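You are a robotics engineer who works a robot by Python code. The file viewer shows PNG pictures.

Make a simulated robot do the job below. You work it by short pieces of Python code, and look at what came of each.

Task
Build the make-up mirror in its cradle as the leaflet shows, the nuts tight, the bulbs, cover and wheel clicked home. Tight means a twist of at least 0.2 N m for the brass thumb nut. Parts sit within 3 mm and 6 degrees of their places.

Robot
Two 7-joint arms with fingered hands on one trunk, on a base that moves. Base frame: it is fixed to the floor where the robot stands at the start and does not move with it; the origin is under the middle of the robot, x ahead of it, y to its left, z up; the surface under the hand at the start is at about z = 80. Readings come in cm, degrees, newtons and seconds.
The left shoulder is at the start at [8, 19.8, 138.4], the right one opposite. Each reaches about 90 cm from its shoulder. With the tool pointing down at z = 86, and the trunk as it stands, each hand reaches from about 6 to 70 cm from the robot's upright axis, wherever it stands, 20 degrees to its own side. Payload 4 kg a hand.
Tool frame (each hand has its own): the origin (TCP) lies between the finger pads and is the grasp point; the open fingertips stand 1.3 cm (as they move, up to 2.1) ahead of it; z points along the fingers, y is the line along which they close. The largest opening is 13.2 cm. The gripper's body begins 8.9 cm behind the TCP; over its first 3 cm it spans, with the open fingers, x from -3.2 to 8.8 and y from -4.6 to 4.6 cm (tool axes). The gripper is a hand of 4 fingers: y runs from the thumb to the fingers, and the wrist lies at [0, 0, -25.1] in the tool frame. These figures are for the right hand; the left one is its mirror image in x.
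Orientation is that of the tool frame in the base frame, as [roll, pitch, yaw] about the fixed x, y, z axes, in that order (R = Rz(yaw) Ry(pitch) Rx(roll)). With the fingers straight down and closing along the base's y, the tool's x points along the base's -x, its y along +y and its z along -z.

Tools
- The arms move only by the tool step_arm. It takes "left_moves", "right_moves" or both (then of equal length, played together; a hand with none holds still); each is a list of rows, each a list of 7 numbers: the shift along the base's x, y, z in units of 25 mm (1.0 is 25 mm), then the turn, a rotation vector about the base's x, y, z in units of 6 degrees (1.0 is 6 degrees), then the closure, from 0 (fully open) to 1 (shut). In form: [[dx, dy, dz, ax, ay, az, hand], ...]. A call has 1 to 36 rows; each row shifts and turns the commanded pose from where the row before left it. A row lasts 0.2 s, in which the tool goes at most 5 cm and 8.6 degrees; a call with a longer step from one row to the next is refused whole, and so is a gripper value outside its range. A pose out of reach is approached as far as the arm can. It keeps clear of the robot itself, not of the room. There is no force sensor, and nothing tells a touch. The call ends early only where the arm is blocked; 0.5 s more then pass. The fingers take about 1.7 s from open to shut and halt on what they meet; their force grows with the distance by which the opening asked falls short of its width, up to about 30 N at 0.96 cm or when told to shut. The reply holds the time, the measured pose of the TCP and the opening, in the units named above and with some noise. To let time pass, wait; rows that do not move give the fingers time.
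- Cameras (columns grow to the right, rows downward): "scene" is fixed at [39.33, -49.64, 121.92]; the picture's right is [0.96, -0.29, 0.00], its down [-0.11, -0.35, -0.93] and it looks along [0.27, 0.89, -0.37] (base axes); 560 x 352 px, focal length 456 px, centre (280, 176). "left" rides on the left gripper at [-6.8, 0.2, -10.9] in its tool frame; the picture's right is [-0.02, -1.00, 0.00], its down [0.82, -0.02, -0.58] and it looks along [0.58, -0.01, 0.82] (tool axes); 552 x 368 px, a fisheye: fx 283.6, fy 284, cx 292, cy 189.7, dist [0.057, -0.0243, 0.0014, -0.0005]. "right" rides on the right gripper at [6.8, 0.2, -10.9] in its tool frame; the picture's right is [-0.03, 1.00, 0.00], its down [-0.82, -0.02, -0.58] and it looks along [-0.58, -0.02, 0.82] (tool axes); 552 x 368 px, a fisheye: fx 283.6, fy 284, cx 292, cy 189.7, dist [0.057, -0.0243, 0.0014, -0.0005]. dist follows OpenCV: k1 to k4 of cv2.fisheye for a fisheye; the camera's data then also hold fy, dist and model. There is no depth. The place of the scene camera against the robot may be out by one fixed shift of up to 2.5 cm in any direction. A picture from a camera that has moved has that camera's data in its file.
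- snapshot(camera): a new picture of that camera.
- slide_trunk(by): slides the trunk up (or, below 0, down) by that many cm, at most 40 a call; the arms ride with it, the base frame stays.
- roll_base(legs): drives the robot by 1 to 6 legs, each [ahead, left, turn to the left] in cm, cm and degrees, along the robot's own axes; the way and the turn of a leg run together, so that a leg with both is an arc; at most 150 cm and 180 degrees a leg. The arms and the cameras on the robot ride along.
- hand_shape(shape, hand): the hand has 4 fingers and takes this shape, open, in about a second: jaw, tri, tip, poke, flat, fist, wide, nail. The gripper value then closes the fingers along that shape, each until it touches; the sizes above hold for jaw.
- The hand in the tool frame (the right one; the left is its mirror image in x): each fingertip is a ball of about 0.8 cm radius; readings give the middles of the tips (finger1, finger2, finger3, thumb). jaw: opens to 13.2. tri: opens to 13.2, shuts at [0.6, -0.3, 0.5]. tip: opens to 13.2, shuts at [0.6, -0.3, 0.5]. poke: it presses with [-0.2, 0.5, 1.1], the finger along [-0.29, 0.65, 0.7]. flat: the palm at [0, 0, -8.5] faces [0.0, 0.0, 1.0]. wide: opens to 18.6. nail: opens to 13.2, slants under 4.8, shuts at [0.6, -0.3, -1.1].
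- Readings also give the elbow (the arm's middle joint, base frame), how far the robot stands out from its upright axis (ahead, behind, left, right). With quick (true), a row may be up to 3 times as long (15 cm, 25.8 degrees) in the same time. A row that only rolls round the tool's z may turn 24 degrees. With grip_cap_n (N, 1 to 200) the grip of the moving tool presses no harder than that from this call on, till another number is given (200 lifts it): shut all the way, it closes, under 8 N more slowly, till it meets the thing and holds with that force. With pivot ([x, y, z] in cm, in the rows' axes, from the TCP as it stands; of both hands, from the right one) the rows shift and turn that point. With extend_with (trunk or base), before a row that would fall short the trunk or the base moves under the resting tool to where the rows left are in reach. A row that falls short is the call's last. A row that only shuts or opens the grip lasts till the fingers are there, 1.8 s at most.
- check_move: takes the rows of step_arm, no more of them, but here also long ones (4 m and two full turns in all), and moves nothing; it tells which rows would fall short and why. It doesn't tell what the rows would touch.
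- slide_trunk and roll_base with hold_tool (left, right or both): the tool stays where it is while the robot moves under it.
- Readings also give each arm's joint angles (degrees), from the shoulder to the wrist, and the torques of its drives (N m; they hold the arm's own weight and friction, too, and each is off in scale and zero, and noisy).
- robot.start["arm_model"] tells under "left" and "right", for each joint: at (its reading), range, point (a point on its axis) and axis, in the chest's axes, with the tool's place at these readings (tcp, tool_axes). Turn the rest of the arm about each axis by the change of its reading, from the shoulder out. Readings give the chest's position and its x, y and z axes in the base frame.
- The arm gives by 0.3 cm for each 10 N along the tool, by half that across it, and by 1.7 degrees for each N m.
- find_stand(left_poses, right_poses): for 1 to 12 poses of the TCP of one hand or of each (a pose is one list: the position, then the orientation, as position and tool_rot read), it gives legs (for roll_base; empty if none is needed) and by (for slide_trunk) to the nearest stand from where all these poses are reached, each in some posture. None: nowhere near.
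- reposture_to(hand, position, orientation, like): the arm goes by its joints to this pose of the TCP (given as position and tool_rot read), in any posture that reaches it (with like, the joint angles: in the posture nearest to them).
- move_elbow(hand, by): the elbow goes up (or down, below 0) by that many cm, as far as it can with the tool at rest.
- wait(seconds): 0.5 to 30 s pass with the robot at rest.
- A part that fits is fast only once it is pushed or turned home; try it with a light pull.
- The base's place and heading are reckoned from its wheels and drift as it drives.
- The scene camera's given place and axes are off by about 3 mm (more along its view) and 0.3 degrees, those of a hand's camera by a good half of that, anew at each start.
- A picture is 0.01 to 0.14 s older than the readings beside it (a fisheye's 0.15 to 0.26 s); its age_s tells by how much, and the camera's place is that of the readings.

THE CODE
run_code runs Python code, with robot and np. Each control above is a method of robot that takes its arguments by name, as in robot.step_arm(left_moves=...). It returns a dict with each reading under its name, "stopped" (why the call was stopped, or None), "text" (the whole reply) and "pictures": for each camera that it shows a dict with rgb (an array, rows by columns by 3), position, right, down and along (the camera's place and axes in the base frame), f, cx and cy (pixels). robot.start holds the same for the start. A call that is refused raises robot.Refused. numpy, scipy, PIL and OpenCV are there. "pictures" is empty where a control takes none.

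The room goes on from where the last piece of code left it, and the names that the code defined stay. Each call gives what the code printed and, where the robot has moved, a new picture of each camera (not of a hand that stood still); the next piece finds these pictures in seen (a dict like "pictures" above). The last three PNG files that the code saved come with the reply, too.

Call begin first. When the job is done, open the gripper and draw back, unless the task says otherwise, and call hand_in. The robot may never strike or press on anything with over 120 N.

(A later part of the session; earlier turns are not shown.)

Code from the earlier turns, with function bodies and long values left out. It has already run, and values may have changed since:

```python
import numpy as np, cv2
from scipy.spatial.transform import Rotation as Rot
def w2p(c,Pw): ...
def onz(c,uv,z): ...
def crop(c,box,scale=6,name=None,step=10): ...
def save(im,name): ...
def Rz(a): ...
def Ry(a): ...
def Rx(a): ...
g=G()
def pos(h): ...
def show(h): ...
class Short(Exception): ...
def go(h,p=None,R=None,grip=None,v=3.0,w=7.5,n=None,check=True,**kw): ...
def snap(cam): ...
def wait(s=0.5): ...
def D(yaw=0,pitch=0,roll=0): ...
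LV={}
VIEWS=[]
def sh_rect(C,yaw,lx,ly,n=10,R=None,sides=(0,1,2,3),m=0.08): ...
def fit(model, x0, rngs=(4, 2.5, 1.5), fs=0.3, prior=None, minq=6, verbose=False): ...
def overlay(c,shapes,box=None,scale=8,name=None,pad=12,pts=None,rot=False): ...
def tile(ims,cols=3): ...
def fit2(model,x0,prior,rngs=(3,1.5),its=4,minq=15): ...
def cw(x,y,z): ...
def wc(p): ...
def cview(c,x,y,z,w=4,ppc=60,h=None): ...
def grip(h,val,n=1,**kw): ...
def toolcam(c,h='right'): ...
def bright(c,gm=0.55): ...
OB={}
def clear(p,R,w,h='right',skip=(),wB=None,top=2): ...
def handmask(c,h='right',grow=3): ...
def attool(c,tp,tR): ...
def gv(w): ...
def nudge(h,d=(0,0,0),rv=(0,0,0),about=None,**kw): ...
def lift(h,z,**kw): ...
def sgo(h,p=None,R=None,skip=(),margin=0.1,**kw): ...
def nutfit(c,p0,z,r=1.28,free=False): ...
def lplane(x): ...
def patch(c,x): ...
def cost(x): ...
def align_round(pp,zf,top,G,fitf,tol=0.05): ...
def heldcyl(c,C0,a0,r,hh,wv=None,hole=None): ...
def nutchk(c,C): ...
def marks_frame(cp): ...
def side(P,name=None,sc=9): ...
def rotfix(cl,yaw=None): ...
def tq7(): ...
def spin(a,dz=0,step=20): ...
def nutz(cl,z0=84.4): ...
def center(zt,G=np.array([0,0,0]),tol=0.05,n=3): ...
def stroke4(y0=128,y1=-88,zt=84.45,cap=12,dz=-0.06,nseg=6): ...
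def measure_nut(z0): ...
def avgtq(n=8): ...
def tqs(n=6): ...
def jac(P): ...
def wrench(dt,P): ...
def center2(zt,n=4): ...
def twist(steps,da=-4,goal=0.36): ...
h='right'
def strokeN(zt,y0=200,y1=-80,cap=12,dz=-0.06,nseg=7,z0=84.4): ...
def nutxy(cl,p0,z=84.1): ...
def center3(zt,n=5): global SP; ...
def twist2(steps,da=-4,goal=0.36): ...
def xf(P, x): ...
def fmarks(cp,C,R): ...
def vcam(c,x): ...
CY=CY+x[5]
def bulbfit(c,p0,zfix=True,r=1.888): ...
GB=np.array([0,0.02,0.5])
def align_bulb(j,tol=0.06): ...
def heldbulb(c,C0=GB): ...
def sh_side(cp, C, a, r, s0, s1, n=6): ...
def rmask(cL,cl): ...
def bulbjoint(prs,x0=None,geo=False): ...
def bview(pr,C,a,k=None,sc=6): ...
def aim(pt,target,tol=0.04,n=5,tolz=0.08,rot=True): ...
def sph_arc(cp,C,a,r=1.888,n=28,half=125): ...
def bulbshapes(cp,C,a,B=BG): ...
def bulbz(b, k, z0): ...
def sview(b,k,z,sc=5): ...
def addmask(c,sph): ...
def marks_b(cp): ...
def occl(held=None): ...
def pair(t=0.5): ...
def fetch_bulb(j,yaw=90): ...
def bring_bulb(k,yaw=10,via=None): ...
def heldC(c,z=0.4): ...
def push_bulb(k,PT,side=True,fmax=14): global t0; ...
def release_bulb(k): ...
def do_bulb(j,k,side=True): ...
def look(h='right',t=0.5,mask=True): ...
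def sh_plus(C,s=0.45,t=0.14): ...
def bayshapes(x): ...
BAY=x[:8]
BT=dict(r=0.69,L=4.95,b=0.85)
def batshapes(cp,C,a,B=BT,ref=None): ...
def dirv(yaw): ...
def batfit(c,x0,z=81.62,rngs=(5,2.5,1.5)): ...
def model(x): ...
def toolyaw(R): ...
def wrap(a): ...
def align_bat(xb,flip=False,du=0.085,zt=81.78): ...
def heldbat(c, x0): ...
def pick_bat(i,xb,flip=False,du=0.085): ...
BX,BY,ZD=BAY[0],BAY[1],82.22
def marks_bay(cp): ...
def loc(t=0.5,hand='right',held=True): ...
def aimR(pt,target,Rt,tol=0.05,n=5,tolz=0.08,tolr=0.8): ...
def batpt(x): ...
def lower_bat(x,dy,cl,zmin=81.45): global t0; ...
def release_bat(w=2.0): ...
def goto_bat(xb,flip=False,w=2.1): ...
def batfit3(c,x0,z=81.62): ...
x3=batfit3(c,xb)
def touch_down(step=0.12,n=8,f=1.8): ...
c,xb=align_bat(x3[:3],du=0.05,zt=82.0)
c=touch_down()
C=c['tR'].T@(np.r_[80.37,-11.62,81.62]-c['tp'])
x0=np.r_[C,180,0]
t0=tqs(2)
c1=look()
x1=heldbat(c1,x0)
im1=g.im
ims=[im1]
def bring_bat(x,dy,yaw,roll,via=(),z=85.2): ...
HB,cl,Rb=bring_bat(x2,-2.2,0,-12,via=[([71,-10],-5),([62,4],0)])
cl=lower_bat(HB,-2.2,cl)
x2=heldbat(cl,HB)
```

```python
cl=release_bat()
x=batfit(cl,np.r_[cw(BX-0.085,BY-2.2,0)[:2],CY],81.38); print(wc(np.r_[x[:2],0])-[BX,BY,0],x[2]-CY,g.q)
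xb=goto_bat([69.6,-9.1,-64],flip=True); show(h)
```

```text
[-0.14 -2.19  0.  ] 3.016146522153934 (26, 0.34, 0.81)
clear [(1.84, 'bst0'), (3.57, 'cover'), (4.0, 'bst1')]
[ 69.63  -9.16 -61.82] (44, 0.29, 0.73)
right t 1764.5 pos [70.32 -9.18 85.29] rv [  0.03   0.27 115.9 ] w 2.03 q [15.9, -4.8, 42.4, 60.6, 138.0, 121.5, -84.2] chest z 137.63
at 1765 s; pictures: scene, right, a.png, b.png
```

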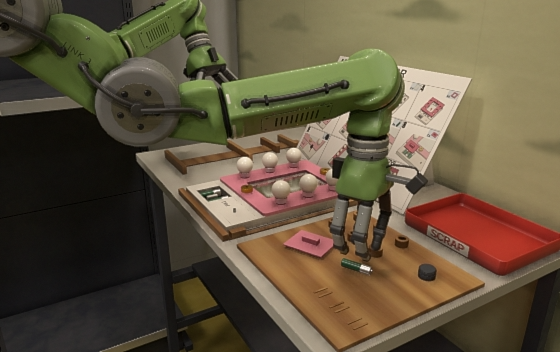

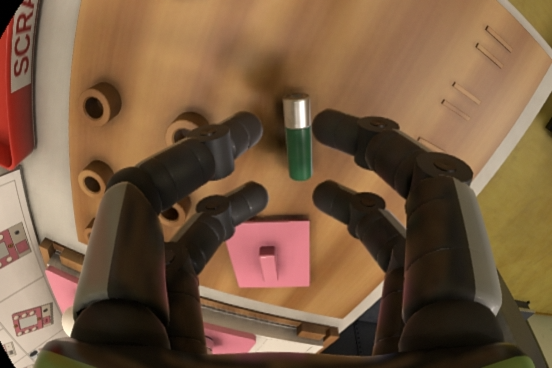

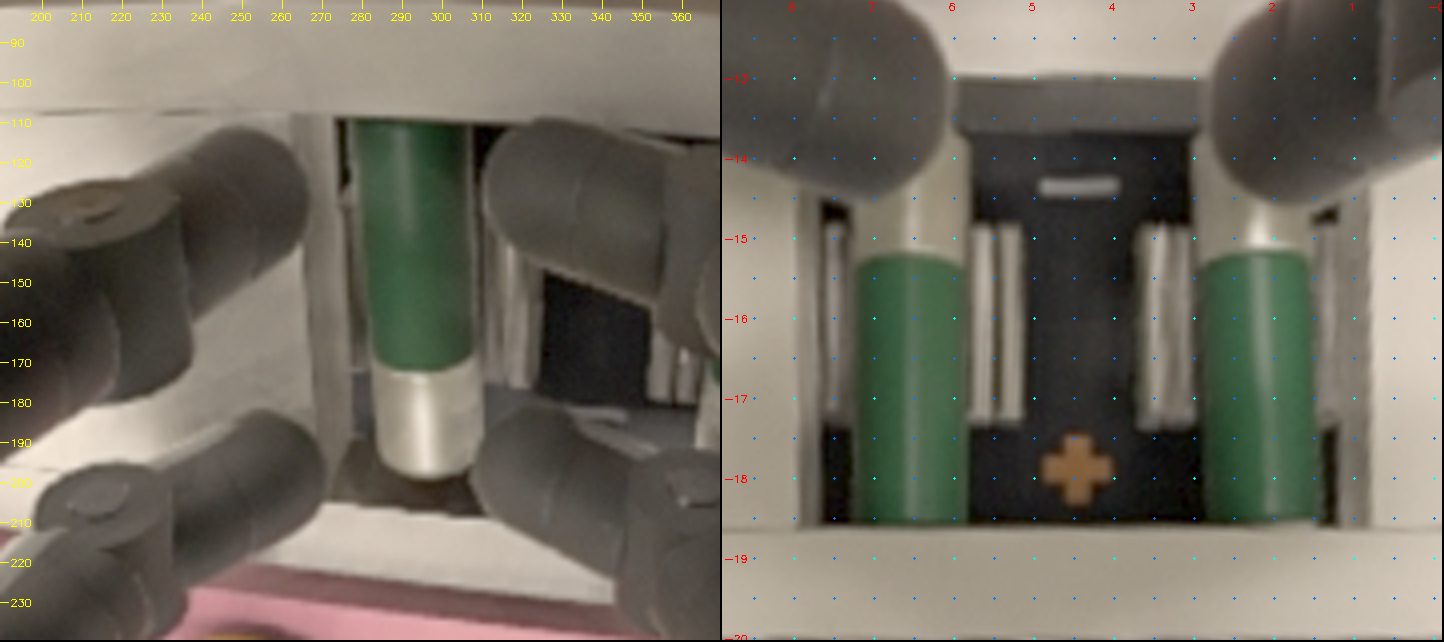

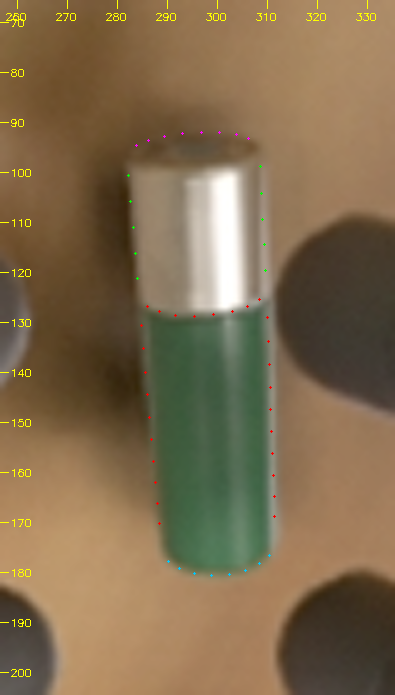

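```python
c,xb=align_bat(xb,flip=True,du=0.08,zt=81.95)
c=touch_down(); xb=batfit(c,xb); C=c['tR'].T@(np.r_[xb[:2],81.62]-c['tp']); x0=np.r_[C,0,0]
grip(h,1.0,grip_cap_n=6); wait(1.0); c1=look(); print(c1['tips'],c1['tp']); x1=heldbat(c1,x0); print(x0,x1,g.q); ims=[g.im]
if c1['tips'][0,1]-c1['tips'][3,1]>2.2:
    nudge(h,[0,0,0.9],v=0.4); c2=look(); x2=heldbat(c2,x1); print(x2,g.q,c2['tips']); ims.append(g.im)
save(tile(ims,2),'a.png')
```

```text
pick [-0.01 -0.    0.05] [-0.46 -0.13 -1.53] (46, 0.3, 0.67) [ 0.1 -0.1  2.3]
  pick [ 0.05  0.04 -0.28] [ 0.04 -0.03 -0.69] (41, 0.32, 0.8) [ 0.2  0.1 -0.3]
  pick [0.06 0.14 0.07] [ 0.   -0.05 -0.61] (45, 0.22, 0.64) [-0.   0.2  0.1]
  pick [ 0.07  0.06 -0.08] [ 0.01 -0.06  0.14] (41, 0.37, 0.66) [-0.   0.1 -0.1]
  pick [0.02 0.14 0.04] [-0.1   0.05 -0.12] (43, 0.29, 0.67) [-0.   0.1  0.1]
  pick [ 0.01  0.21 -0.3 ] [ 0.05 -0.05  0.  ] (42, 0.38, 0.62) [-0.   0.1 -0.3]
   touch 82.37 [-0.2 -0.1  0.8]
   touch 82.2 [-0.  -0.6 -1.5]
   touch 82.19 [-0.3 -0.  -2.9]
[[ 1.78  1.3   0.48]
 [-1.9   1.21  0.48]
 [-1.88 -1.33  0.43]
 [ 1.81 -1.25  0.46]] [69.58 -9.14 82.23]
[ 0.01 -0.04  0.57  0.    0.  ] [ 0.02 -0.06  0.56  0.15 -0.32] (20, 0.16, 0.95)
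[ 0.01 -0.06  0.58 -0.25 -0.37] (24, 0.26, 0.92) [[ 1.78  1.3   0.48]
 [-1.9   1.21  0.48]
 [-1.88 -1.33  0.43]
 [ 1.81 -1.25  0.46]]
at 1781 s; pictures: scene, right, a.png
```

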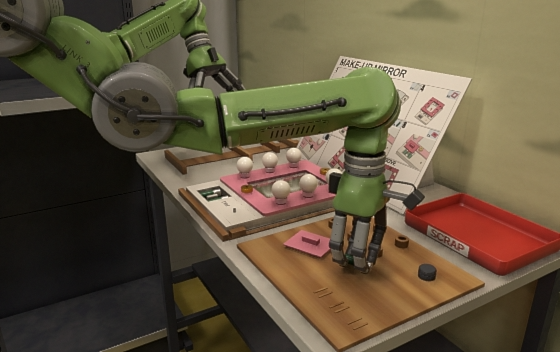

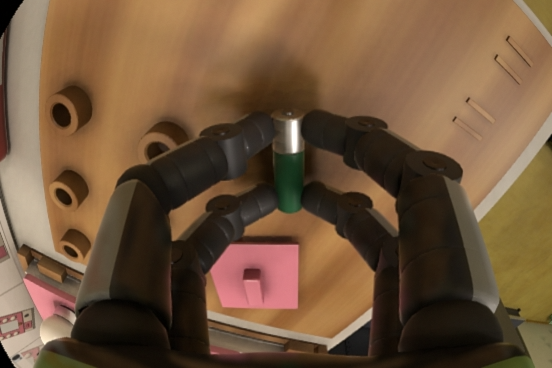

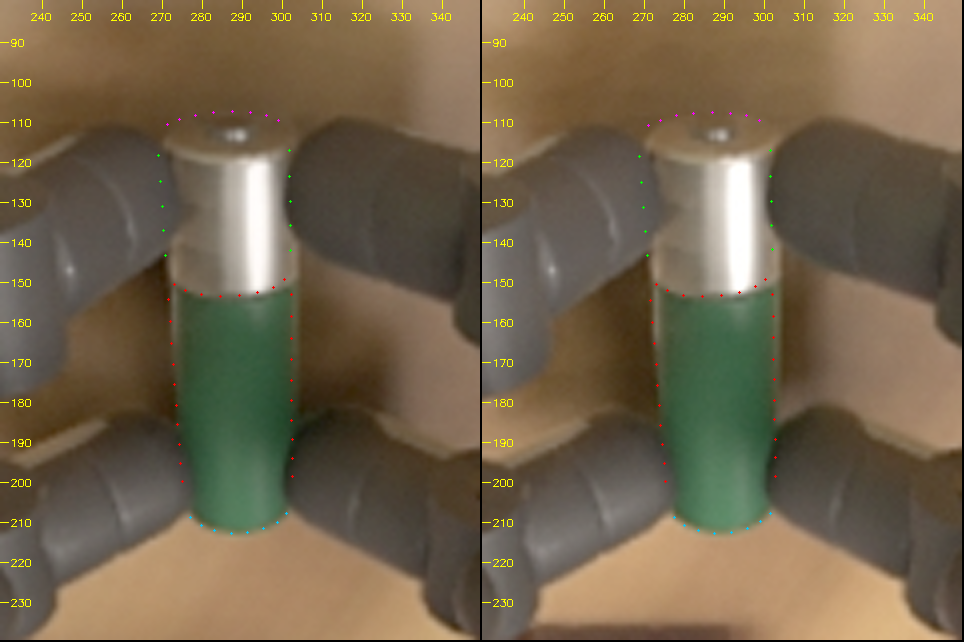

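```python
OB.pop('bat1',None)
HB,cl,Rb=bring_bat(x2,0,0,0,via=[([66,-7],50),([62,4],0)])
cl=lower_bat(HB,0,cl); x2=heldbat(cl,HB); print(x2,g.q)
overlay(bright(cl,0.6),[sh_rect(cw(BX,BY,82.26),CY,BAY[2],BAY[3],10)],(190,70,400,250),4,'b.png')
```

```text
held [-0.01 -0.01  0.59  1.05  0.01] (35, 0.22, 0.83) [ 1.3   1.21 -1.33 -1.25]
held [-0.04 -0.01  0.63  1.44  0.21] (33, 0.12, 0.85) [ 1.3   1.21 -1.33 -1.25]
held [-0.02 -0.01  0.59  1.29  0.1 ] (35, 0.18, 0.74) [ 1.3   1.2  -1.33 -1.25]
  aim [-0.45 -0.13 -0.92] [-0.1 -0.4  1.2] (36, 0.09, 1.0) [-0.1   0.09 -0.01]
  aim [0.05 0.09 0.02] [ 0.1 -0.1  0.3] (29, 0.1, 0.97) [-0.02  0.07 -0.04]
  aim [-0.01 -0.02 -0.05] [-0.1  0.  -0.2] (30, 0.09, 0.97) [ 0.02  0.09 -0.02]
0 [ 0.1  -0.01 83.1 ] F [ 0.2  0.3 -1.2] [0.48 0.5  0.43 0.46] (30, 0.12, 0.9)
1 [-0.02 -0.05 83.  ] F [-0.   0.  -0.3] [0.48 0.5  0.43 0.46] (29, 0.13, 0.86)
2 [-0.04  0.01 82.74] F [ 0.4  0.3 -0.9] [0.48 0.5  0.43 0.46] (27, 0.15, 0.93)
3 [ 0.08  0.   82.46] F [-0.1 -0.2 -0.1] [0.48 0.5  0.43 0.46] (20, 0.18, 0.85)
4 [-0.05  0.04 82.37] F [ 0.2  0.5 -0.9] [0.48 0.5  0.43 0.46] (28, 0.11, 0.89)
5 [-0.1   0.05 82.23] F [-0.2  0.2 -1.3] [0.48 0.5  0.43 0.46] (24, 0.11, 0.83)
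6 [-0.   -0.01 82.15] F [ 2.1  0.3 -5.2] [0.34 0.5  0.43 0.55] (26, 0.17, 0.85)
[-0.02 -0.04  0.59  2.04  0.19] (26, 0.25, 0.81)
at 1813 s; pictures: scene, right, b.png
```

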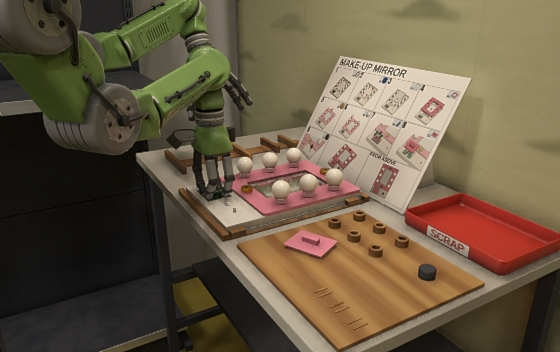

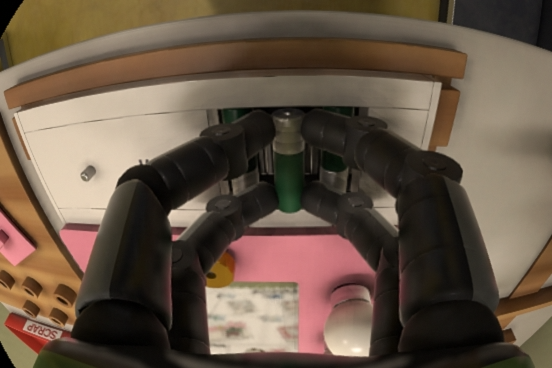

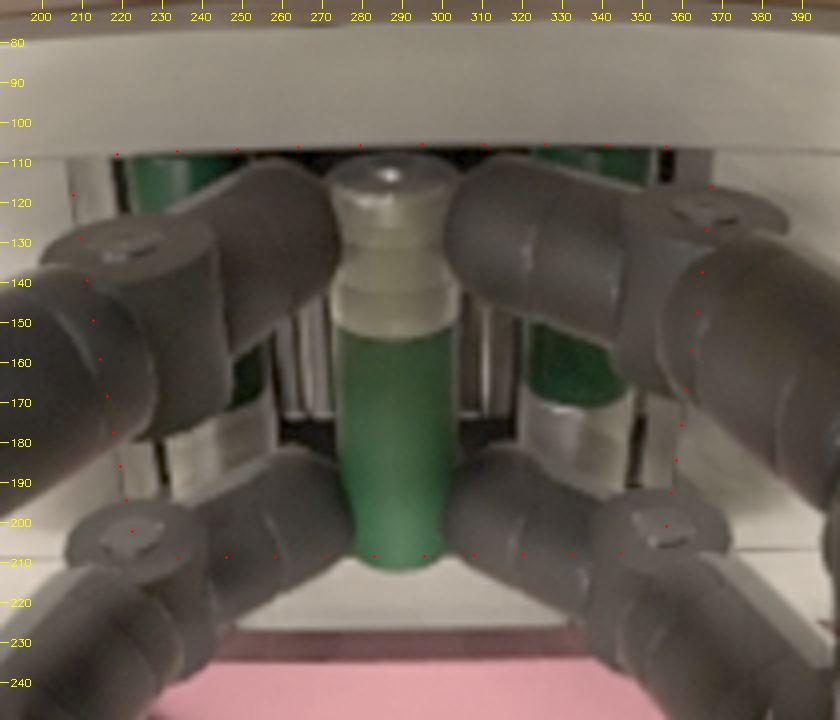

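```python
nudge(h,[0,0,0.25],v=0.4); cl=release_bat(1.8)
grip(h,gv(5.0)); VB=[]
for p,yaw in [(cw(BX+3,BY,89),0),(cw(BX,BY-1.5,88.5),90),(cw(BX-3.5,BY,88.5),180)]:
    sgo(h,p,D(yaw),v=1.5); VB.append(loc()); print(VB[-1]['dx'][:3],g.q)
for dy,yw in ((2.2,0),(0,180),(-2.2,0)):
    x0=np.r_[(cw(BX,BY+dy,0)-0.085*dirv(yw))[:2],CY+yw,81.38,0]; ax=lambda x:Rz(x[2])@Ry(x[4])@[1,0,0]; ref=(np.r_[x0[:2],81.38],ax(x0))
    x=fit2(lambda x:[(c,s,w) for c in VB for s,w in batshapes(c['position'],np.r_[x[:2],x[3]],ax(x),BT,ref)],x0,lambda x:(x-x0)/[1,1,10,1,10],rngs=(3,2,1.5),minq=5)
    print(dy,wc(np.r_[x[:2],x[3]]+0.085*ax(x))-[BX,BY+dy,0],'yaw',round(x[2]-CY-yw,1),'pitch',x[4].round(1),g.q)
save(tile([cview(bright(c,0.6),BX,BY,81.4,9,62,8) for c in VB],3),'b.png')
```

```text
[-0.04  0.15  0.05] (101, 0.12, 0.97)
[-0.05 -0.01  0.04] (87, 0.11, 0.94)
[-0.03  0.11  0.07] (56, 0.13, 1.0)
2.2 [-0.06  0.02 81.28] yaw 1.7 pitch -0.3 (114, 0.2, 0.86)
0 [ 0.01  0.08 81.35] yaw 0.4 pitch 2.7 (122, 0.37, 0.72)
-2.2 [-0.11  0.04 81.35] yaw 1.8 pitch 2.7 (117, 0.37, 0.65)
at 1828 s; pictures: scene, right, a.png, b.png
```

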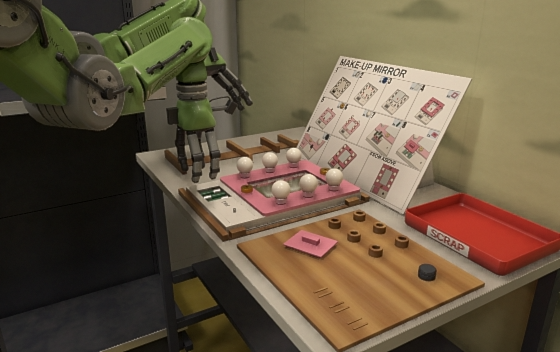

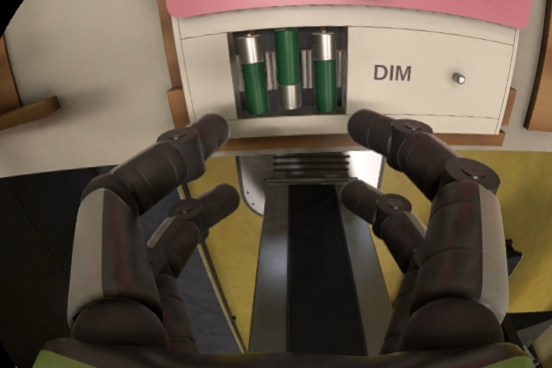

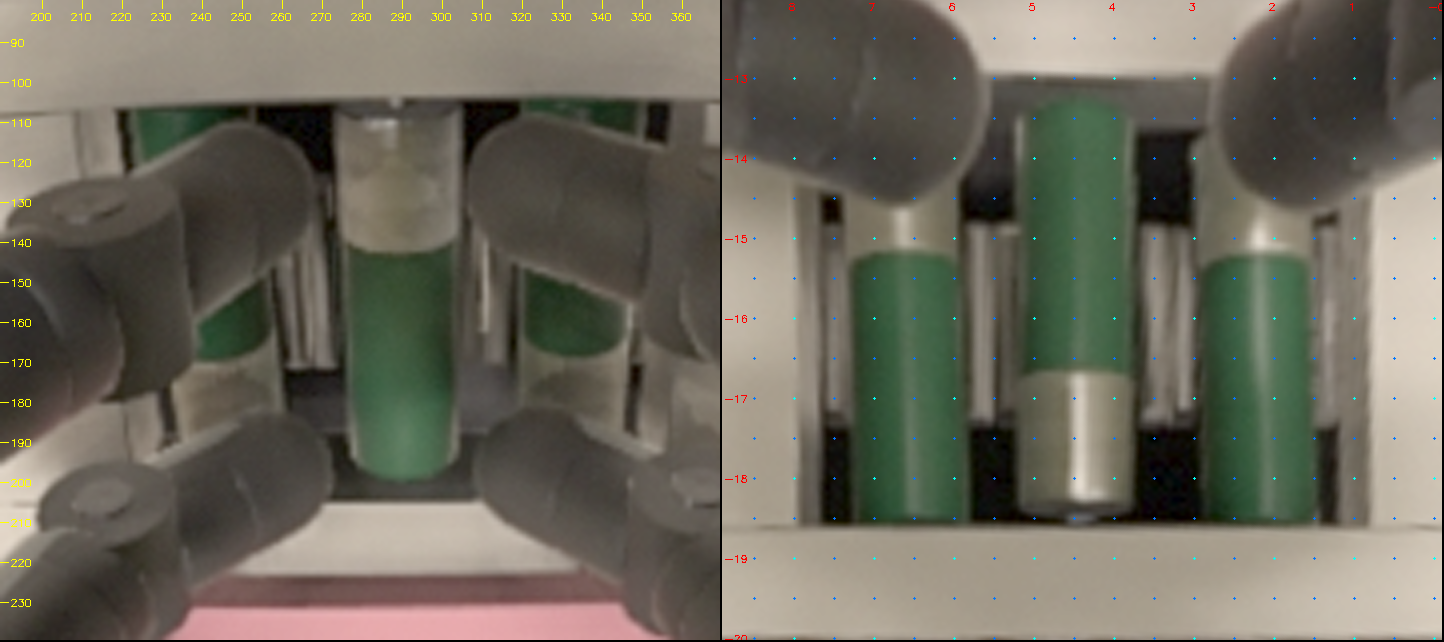

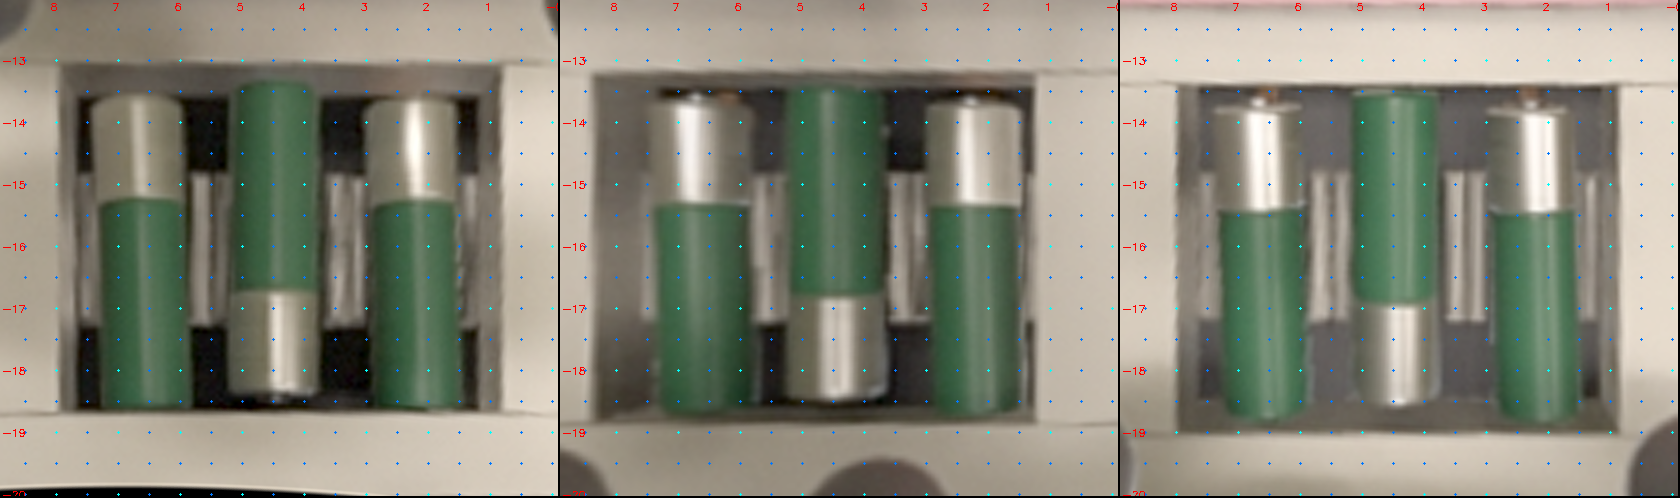

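```python
VC=[]
lift(h,90,v=2); sgo(h,[60,10,90],D(130),v=2.5)
for p,yaw,pit in [([67.5,1,87.5],117,0),([66,0,87],27,0),([68,-1,87.5],-63,0),([68,-4,86],-63,25),([74,-8,87],-20,0),([77,-15,86],0,0),([77,-15,86],90,0)]:
    sgo(h,p,D(yaw,pit),v=2); VC.append(look())
save(tile([bright(c,0.8)['rgb'] for c in VC],3),'a.png')
ims=[]
for c in VC[:5]:
    u=w2p(c,[67.48,0.93,81.6]); ims.append(crop(bright(c,0.8),(max(0,u[0]-75),max(0,u[1]-70),u[0]+75,u[1]+70),4))
save(tile(ims,3),'b.png')
```

```text
at 1849 s; pictures: scene, right, a.png, b.png
```

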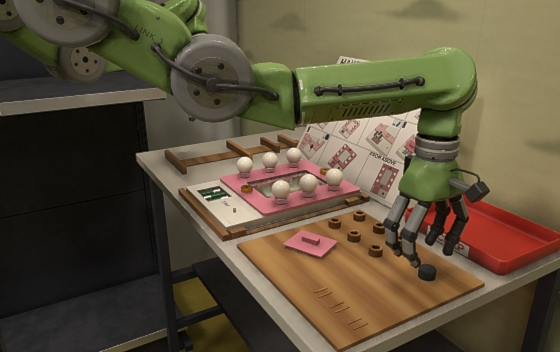

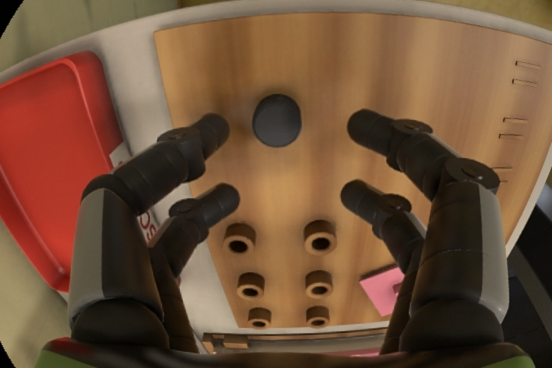

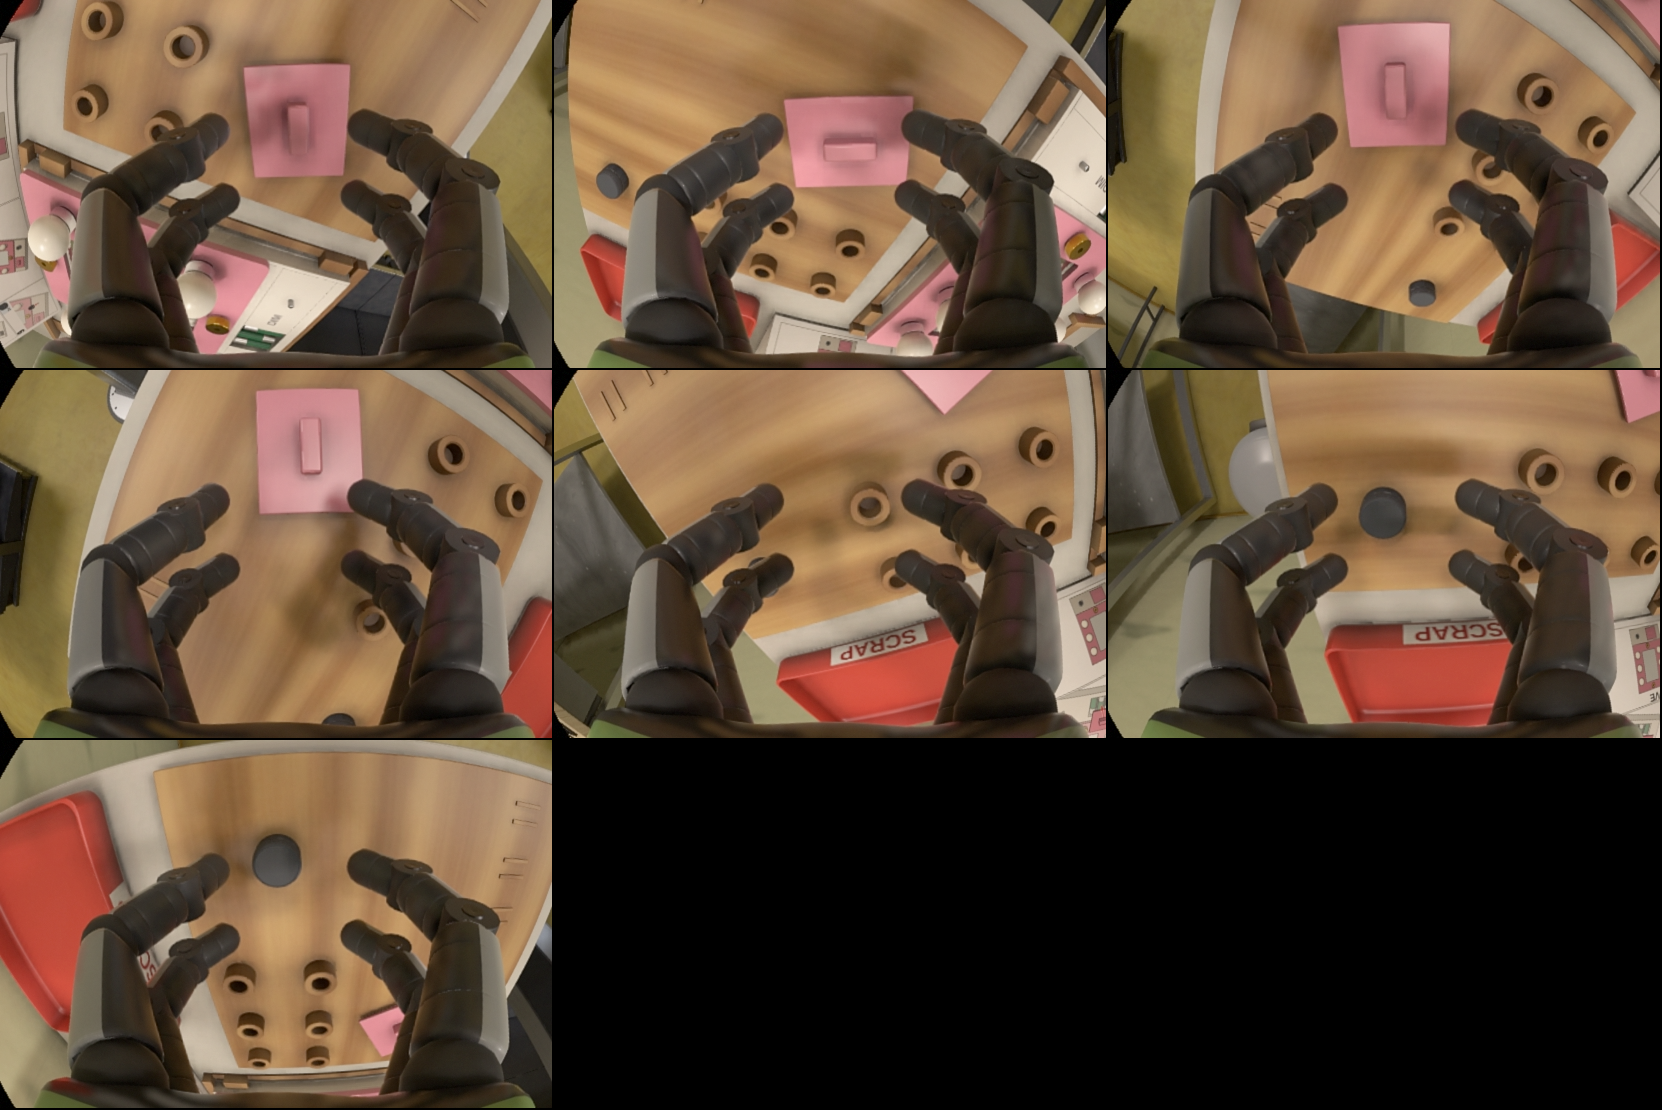

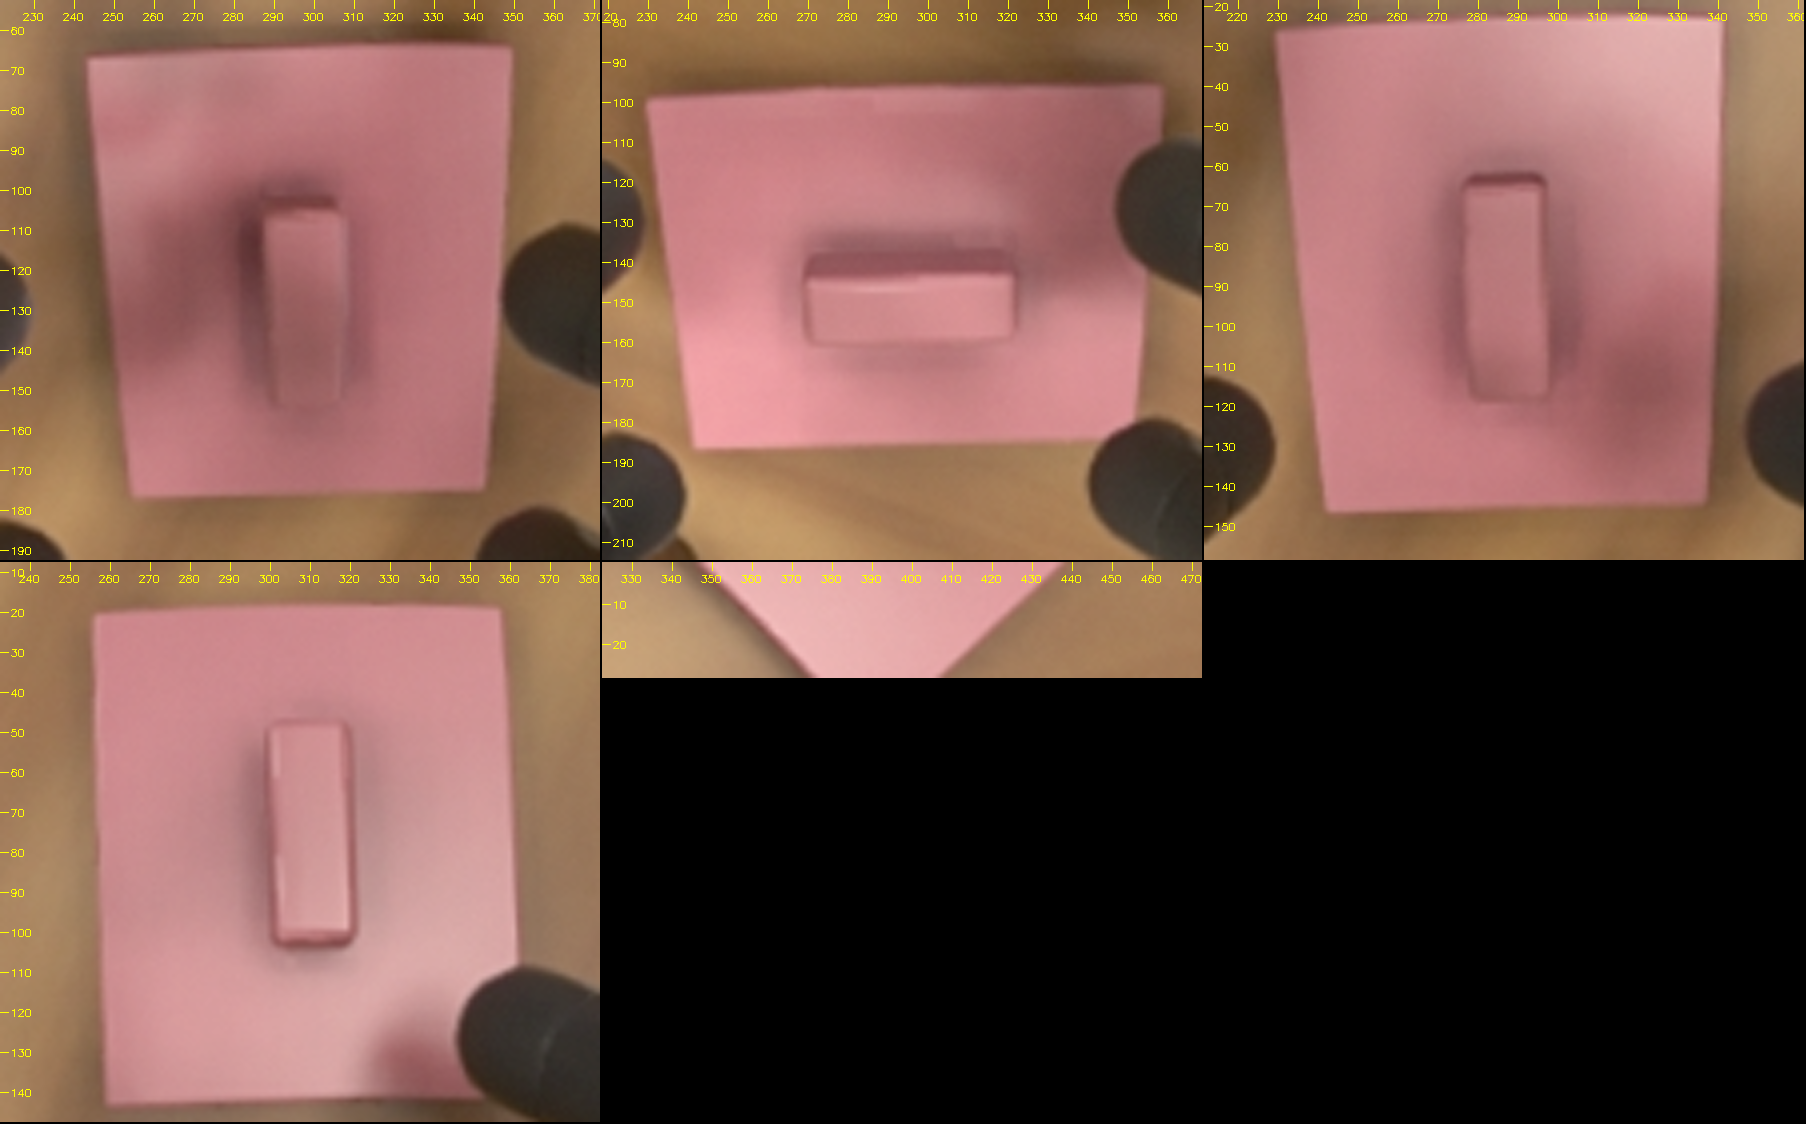

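```python
WPC=np.array([-.3,1.,-1.])  # pink -> wood
def model(x):
    o=[]
    for i,c in enumerate(VC[:4]):
        d=attool(c,c['tp']+x[6+3*i:9+3*i],c['tR']); o.append((d,sh_rect([x[0],x[1],x[2]],x[3],x[4],x[5],12),WPC))
    return o
x=fit2(model,np.r_[67.48,0.93,81.5,26.8,6.14,7.54,np.zeros(12)],lambda x:x[6:]/0.07*0.4,rngs=(4,2,1.5),minq=5); print(x[:6],g.sd[:6],g.q,x[6:].round(2)); COV=x[:6]
VCr=[attool(c,c['tp']+x[6+3*i:9+3*i],c['tR']) for i,c in enumerate(VC[:4])]
hc=[[(287.7,105),(308.5,104.5),(289.5,154.5),(308,154)],[(269,143.5),(322,142.5),(270,161),(321.5,159.5)],[(276,64),(297.5,64),(277.7,119),(298,118.5)],[(299.5,47),(320,46.5),(301,100),(321,99.5)]]
for z in (82.3,82.5,82.7,82.9):
    o=[]
    for c,cs_ in zip(VCr,hc):
        P=np.array([Rz(-COV[3])@(onz(c,np.array(u),z)-np.r_[COV[:2],z]) for u in cs_]); o.append(np.r_[P.mean(0)[:2],np.abs(P-P.mean(0)).mean(0)[:2]*2].round(2))
    print(z,*o)
c=VC[6]; u=w2p(c,[67.48,0.93,81.4]); im1=crop(bright(c,0.7),(u[0]-35,u[1]-35,u[0]+35,u[1]+35),9)[::-1,::-1]
sc=snap('scene'); im2=crop(sc,(275,222,345,265),9)
save(tile([im1,im2],2),'a.png')
print(len(LV),[type(v) for v in LV][:2])
```

```text
[67.44  0.99 81.51 26.88  6.2   7.59] [0.04 0.04 0.11 0.07 0.04 0.05] (175, 0.09, 1.0) [ 0.01 -0.03 -0.03  0.05  0.03 -0.02 -0.01  0.03  0.02 -0.06 -0.04  0.02]
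82.3 [-0.03  0.06  1.18  3.25] [ 0.11 -0.    1.17  3.16] [ 0.   -0.04  1.18  3.23] [0.02 0.12 1.14 3.09]
82.5 [-0.03 -0.03  1.17  3.21] [ 0.01 -0.    1.16  3.12] [0.01 0.02 1.16 3.18] [0.01 0.07 1.12 3.05]
82.7 [-0.02 -0.11  1.15  3.17] [-0.1  -0.01  1.14  3.07] [0.01 0.07 1.15 3.14] [0.   0.02 1.11 3.01]
82.9 [-0.02 -0.2   1.14  3.13] [-0.2  -0.01  1.13  3.03] [0.02 0.13 1.13 3.1 ] [-0.01 -0.03  1.1   2.97]
2 [<class 'str'>, <class 'str'>]
at 1849 s; pictures: a.png
```

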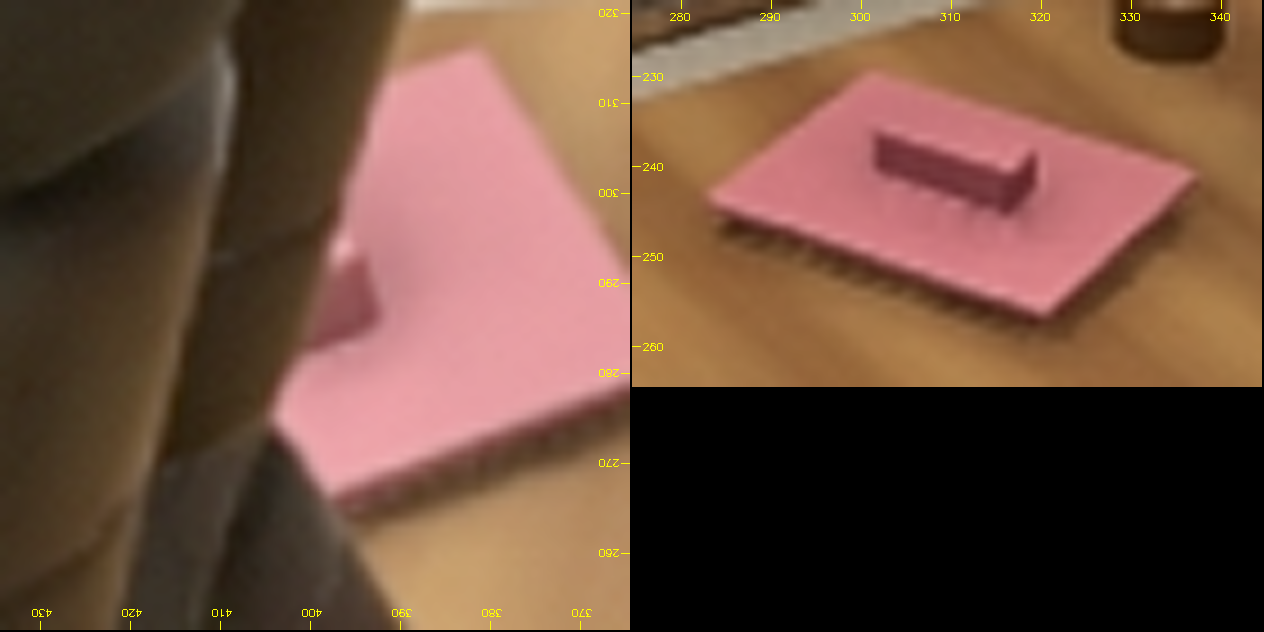

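```python
go('left',[62,43,90],D(-262,36),v=1.5,w=4); show('left')
def covfit(c,x0,z=81.53):
    return fit(lambda x:[(c,sh_rect([x[0],x[1],z],x[2],6.19,7.58,14),WPC)],x0,rngs=(4,2,1.5),minq=5)
grip(h,gv(2.2)); xc=np.r_[COV[:2],COV[3]]
lift(h,87,v=1.5); sgo(h,[xc[0],xc[1],87],D(xc[2]+90),v=2); sgo(h,[xc[0],xc[1],85],v=1.5)
for dz in (1.3,0.2,0.2,0.2,0.2,0.2):
    c=look(); xc=covfit(c,xc); d=np.r_[xc[:2],82.33+dz]-(c['tp']+c['tR']@GB); rv=rotfix(c)*0.5; rv[2]=wrap(xc[2]+90-toolyaw(c['tR'])); print(xc,d.round(2),rv.round(1),g.q)
    if dz<1 and np.linalg.norm(d[:2])<0.07 and abs(d[2])<0.1 and abs(rv[2])<0.8: break
    nudge(h,d,rv,about=GB,v=0.8)
c=touch_down(); xc=covfit(c,xc); print(xc,c['tp'],g.q)
overlay(bright(c,0.7),[sh_rect([xc[0],xc[1],81.53],xc[2],6.19,7.58,14)],name='a.png',scale=4)
```

```text
left t 1850.7 pos [62.45 43.1  89.99] rv [-30.61  26.71  94.22] w 13.19 q [26.9, -22.6, 44.6, 80.0, 92.8, -143.1, -131.8] chest z 137.35
[67.43  0.97 26.93] [-0.48  0.06 -0.57] [ 0.2 -0.   0.3] (30, 0.12, 1.0)
[67.42  0.99 27.04] [ 0.01  0.03 -1.05] [ 0.1 -0.   0.2] (31, 0.17, 1.0)
[67.39  0.98 26.87] [-0.06  0.03 -0.06] [ 0.1 -0.  -0. ] (32, 0.11, 1.0)
   touch 82.92 [ 0.6 -0.1  0. ]
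   touch 82.91 [ 0.9  0.1 -2.9]
[67.4   1.01 26.83] [67.43  1.04 82.91] (32, 0.13, 1.0)
at 1863 s; pictures: scene, right, left, a.png
```

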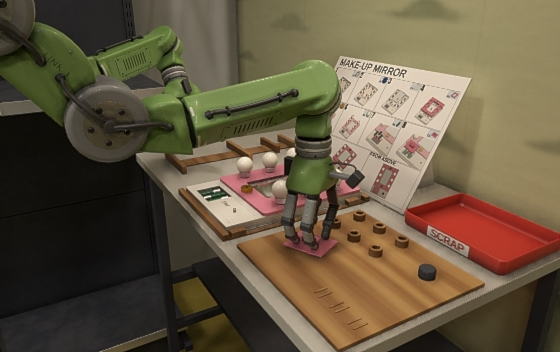

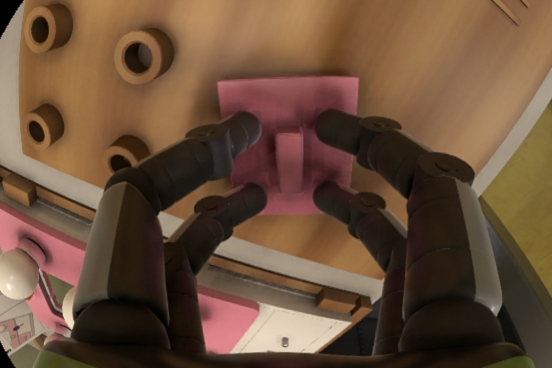

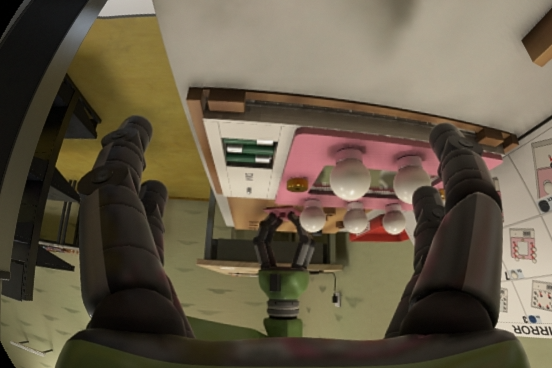

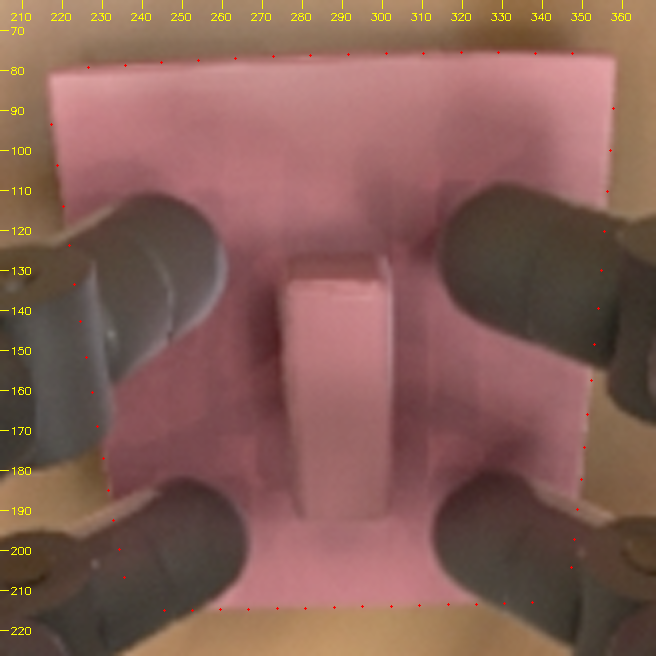

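```python
def covR(x): return Rot.from_rotvec(x[3:6],degrees=True).as_matrix()
def covsh(x): return sh_rect(x[:3],0,7.58,6.19,16,R=covR(x))
def heldcov(c,x0,wv=None):
    tc=toolcam(c); tc['mask']=handmask(c,grow=2); x0=np.array(x0,float)
    x=fit2(lambda x:[(tc,covsh(x),wv)],x0,lambda x:(x-x0)/[.3,.3,.15,1.5,1.5,3]*0.3,rngs=(4,2,1.5),minq=6)
    g.im=overlay(bright(tc,0.6),[covsh(x)],(200,60,380,235),4); return x
x0=np.r_[c['tR'].T@(np.r_[xc[:2],81.55]-c['tp']),0,0,0]; xa=heldcov(c,x0); print(x0,xa,g.q)
grip(h,1.0,grip_cap_n=7); wait(1.0); c1=look(); x1=heldcov(c1,xa); print(c1['tips'],x1,g.q); ims=[g.im]
nudge(h,[0,0,1.0],v=0.4); c2=look(); x2=heldcov(c2,x1); print(x2,g.q,c2['tips']); ims.append(g.im)
save(tile(ims,2),'a.png')
```

```text
[0.01 0.04 1.36 0.   0.   0.  ] [-0.02  0.04  1.41 -0.52  0.22 -0.19] (37, 0.15, 0.95)
[[ 1.82  1.12  0.51]
 [-1.7   1.02  0.44]
 [-1.79 -1.08  0.47]
 [ 1.86 -1.19  0.47]] [-0.02 -0.06  1.41  0.74 -0.08  0.88] (31, 0.14, 0.87)
[ 0.01 -0.09  1.4  -0.54 -0.44  1.34] (31, 0.06, 1.0) [[ 1.74  1.06  0.48]
 [-1.7   1.02  0.44]
 [-1.79 -1.08  0.47]
 [ 1.86 -1.19  0.47]]
at 1867 s; pictures: scene, right, a.png
```

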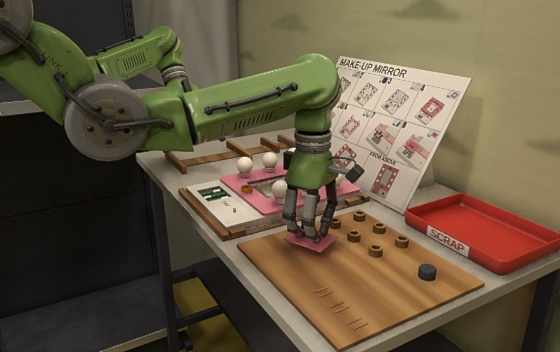

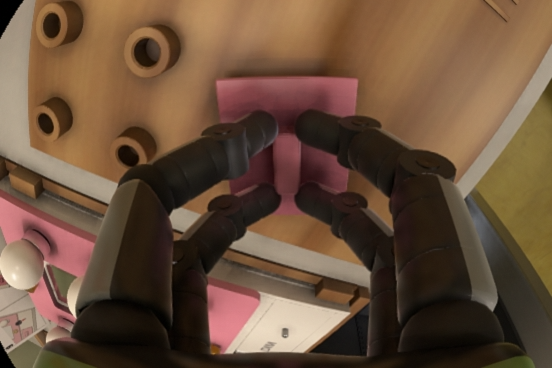

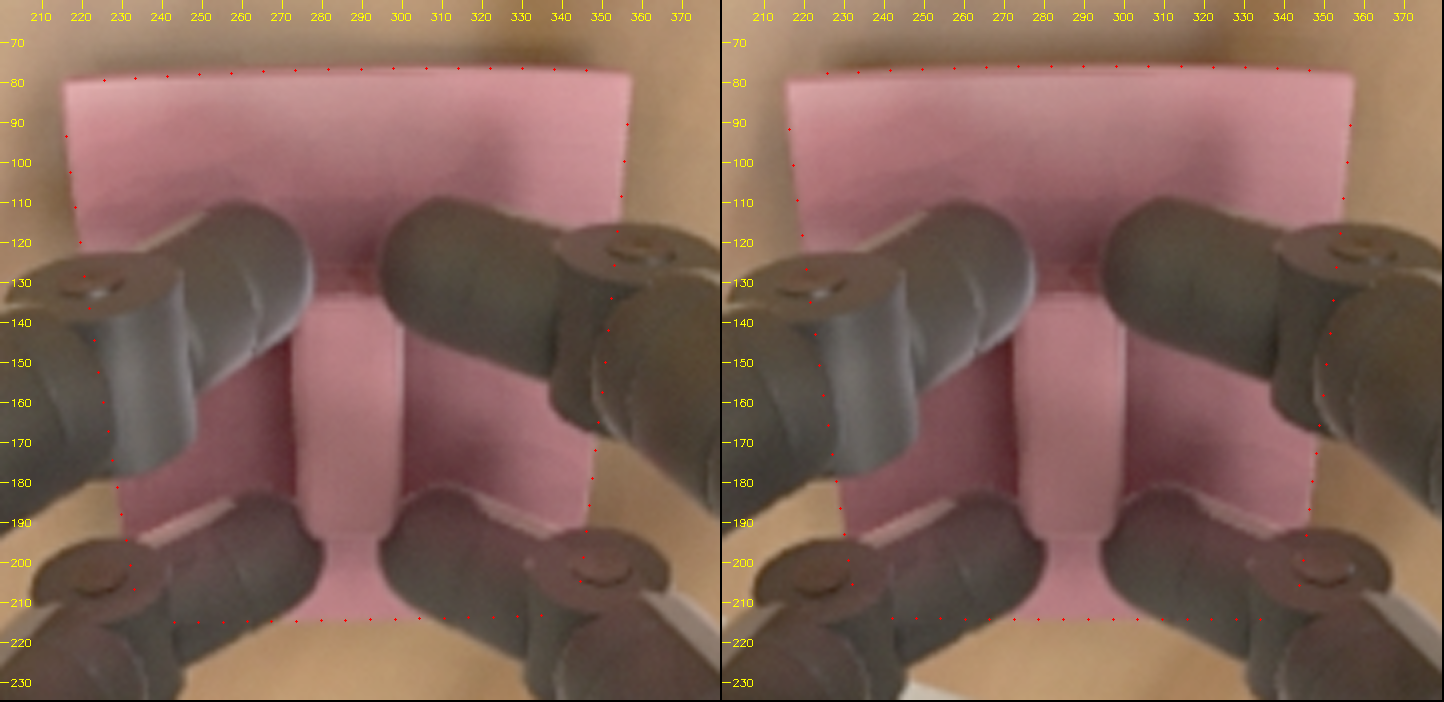

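```python
OB.pop('cover');OB.pop('coverh')
g.extra=[(np.array([a,b,1.4]),1.6) for a in (-2.6,-0.9,0.9,2.6) for b in (-2,0,2)]
lift(h,86.2,v=0.8); sgo(h,[61.5,6,86.2],D(91),v=1.0,w=4); c=look(); xh=heldcov(c,x2); print(xh,g.q,c['tips'][:,1])
T=cw(BX,BY,86.2); sgo(h,T-[0.4,0,0],D(91+CY),v=1.0); c=look(); xh=heldcov(c,xh); print(xh,g.q,c['tips'][:,1]); im=g.im
print(clear(cw(BX,BY,83.8),D(91),0.7,skip=('deck','rimS','framep'),top=3))
cl=loc(0); print(cl['dx'],g.q); cL=loc(0,'left'); print(cL['dx'],g.q); u=w2p(cL,cw(BX,BY,83.5))
Cw=cl['tp']+cl['tR']@xh[:3]; shp=sh_rect(Cw,0,7.58,6.19,16,R=cl['tR']@covR(xh))
save(tile([overlay(bright(cl,0.7),[m[0] for m in marks_bay(cl['position'])],(0,0,552,368),2),overlay(bright(cL,0.6),[shp,sh_rect(cw(BX,BY,82.26),CY,BAY[2],BAY[3],10)],(u[0]-50,u[1]-40,u[0]+50,u[1]+45),8)[::-1,::-1]],2),'a.png')
```

```text
[ 0.03 -0.09  1.37  0.61 -0.24  1.35] (29, 0.12, 0.9) [ 1.06  1.02 -1.08 -1.19]
[ 0.02 -0.09  1.39  0.8  -0.46  0.37] (30, 0.1, 0.93) [ 1.06  1.02 -1.08 -1.21]
[(2.49, 'nutN'), (3.12, 'pb3'), (3.59, 'stud-1')]
[-0.    0.05  0.01 -0.03 -0.01 -0.02] (35, 0.1, 0.86)
[ 0.04 -0.03  0.03 -0.    0.04  0.02] (46, 0.13, 0.98)
at 1876 s; pictures: scene, right
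```

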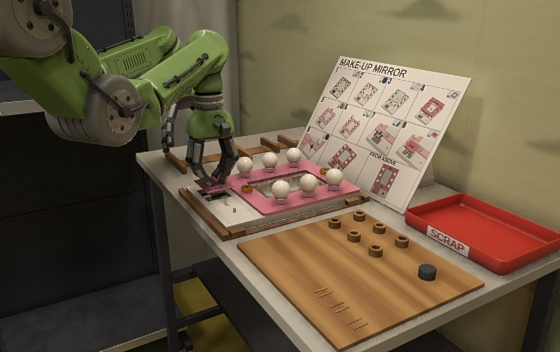

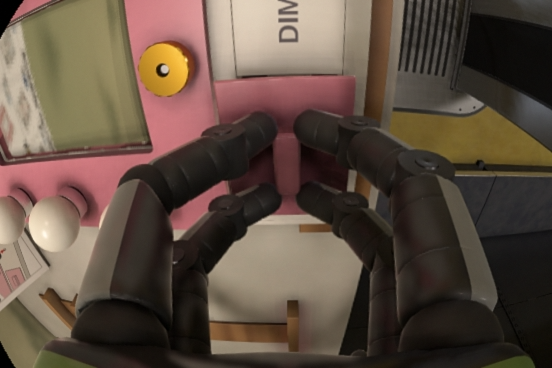

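```python
print(u)
im=overlay(bright(cL,0.6),[shp,sh_rect(cw(BX,BY,82.26),CY,BAY[2],BAY[3],10)],(u[0]-50,u[1]-40,u[0]+50,u[1]+45),8)[::-1,::-1].copy(); print(im.shape)
save(im,'c.png')
```

```text
[248.07 166.01]
(680, 800, 3)
at 1876 s; pictures: c.png
```

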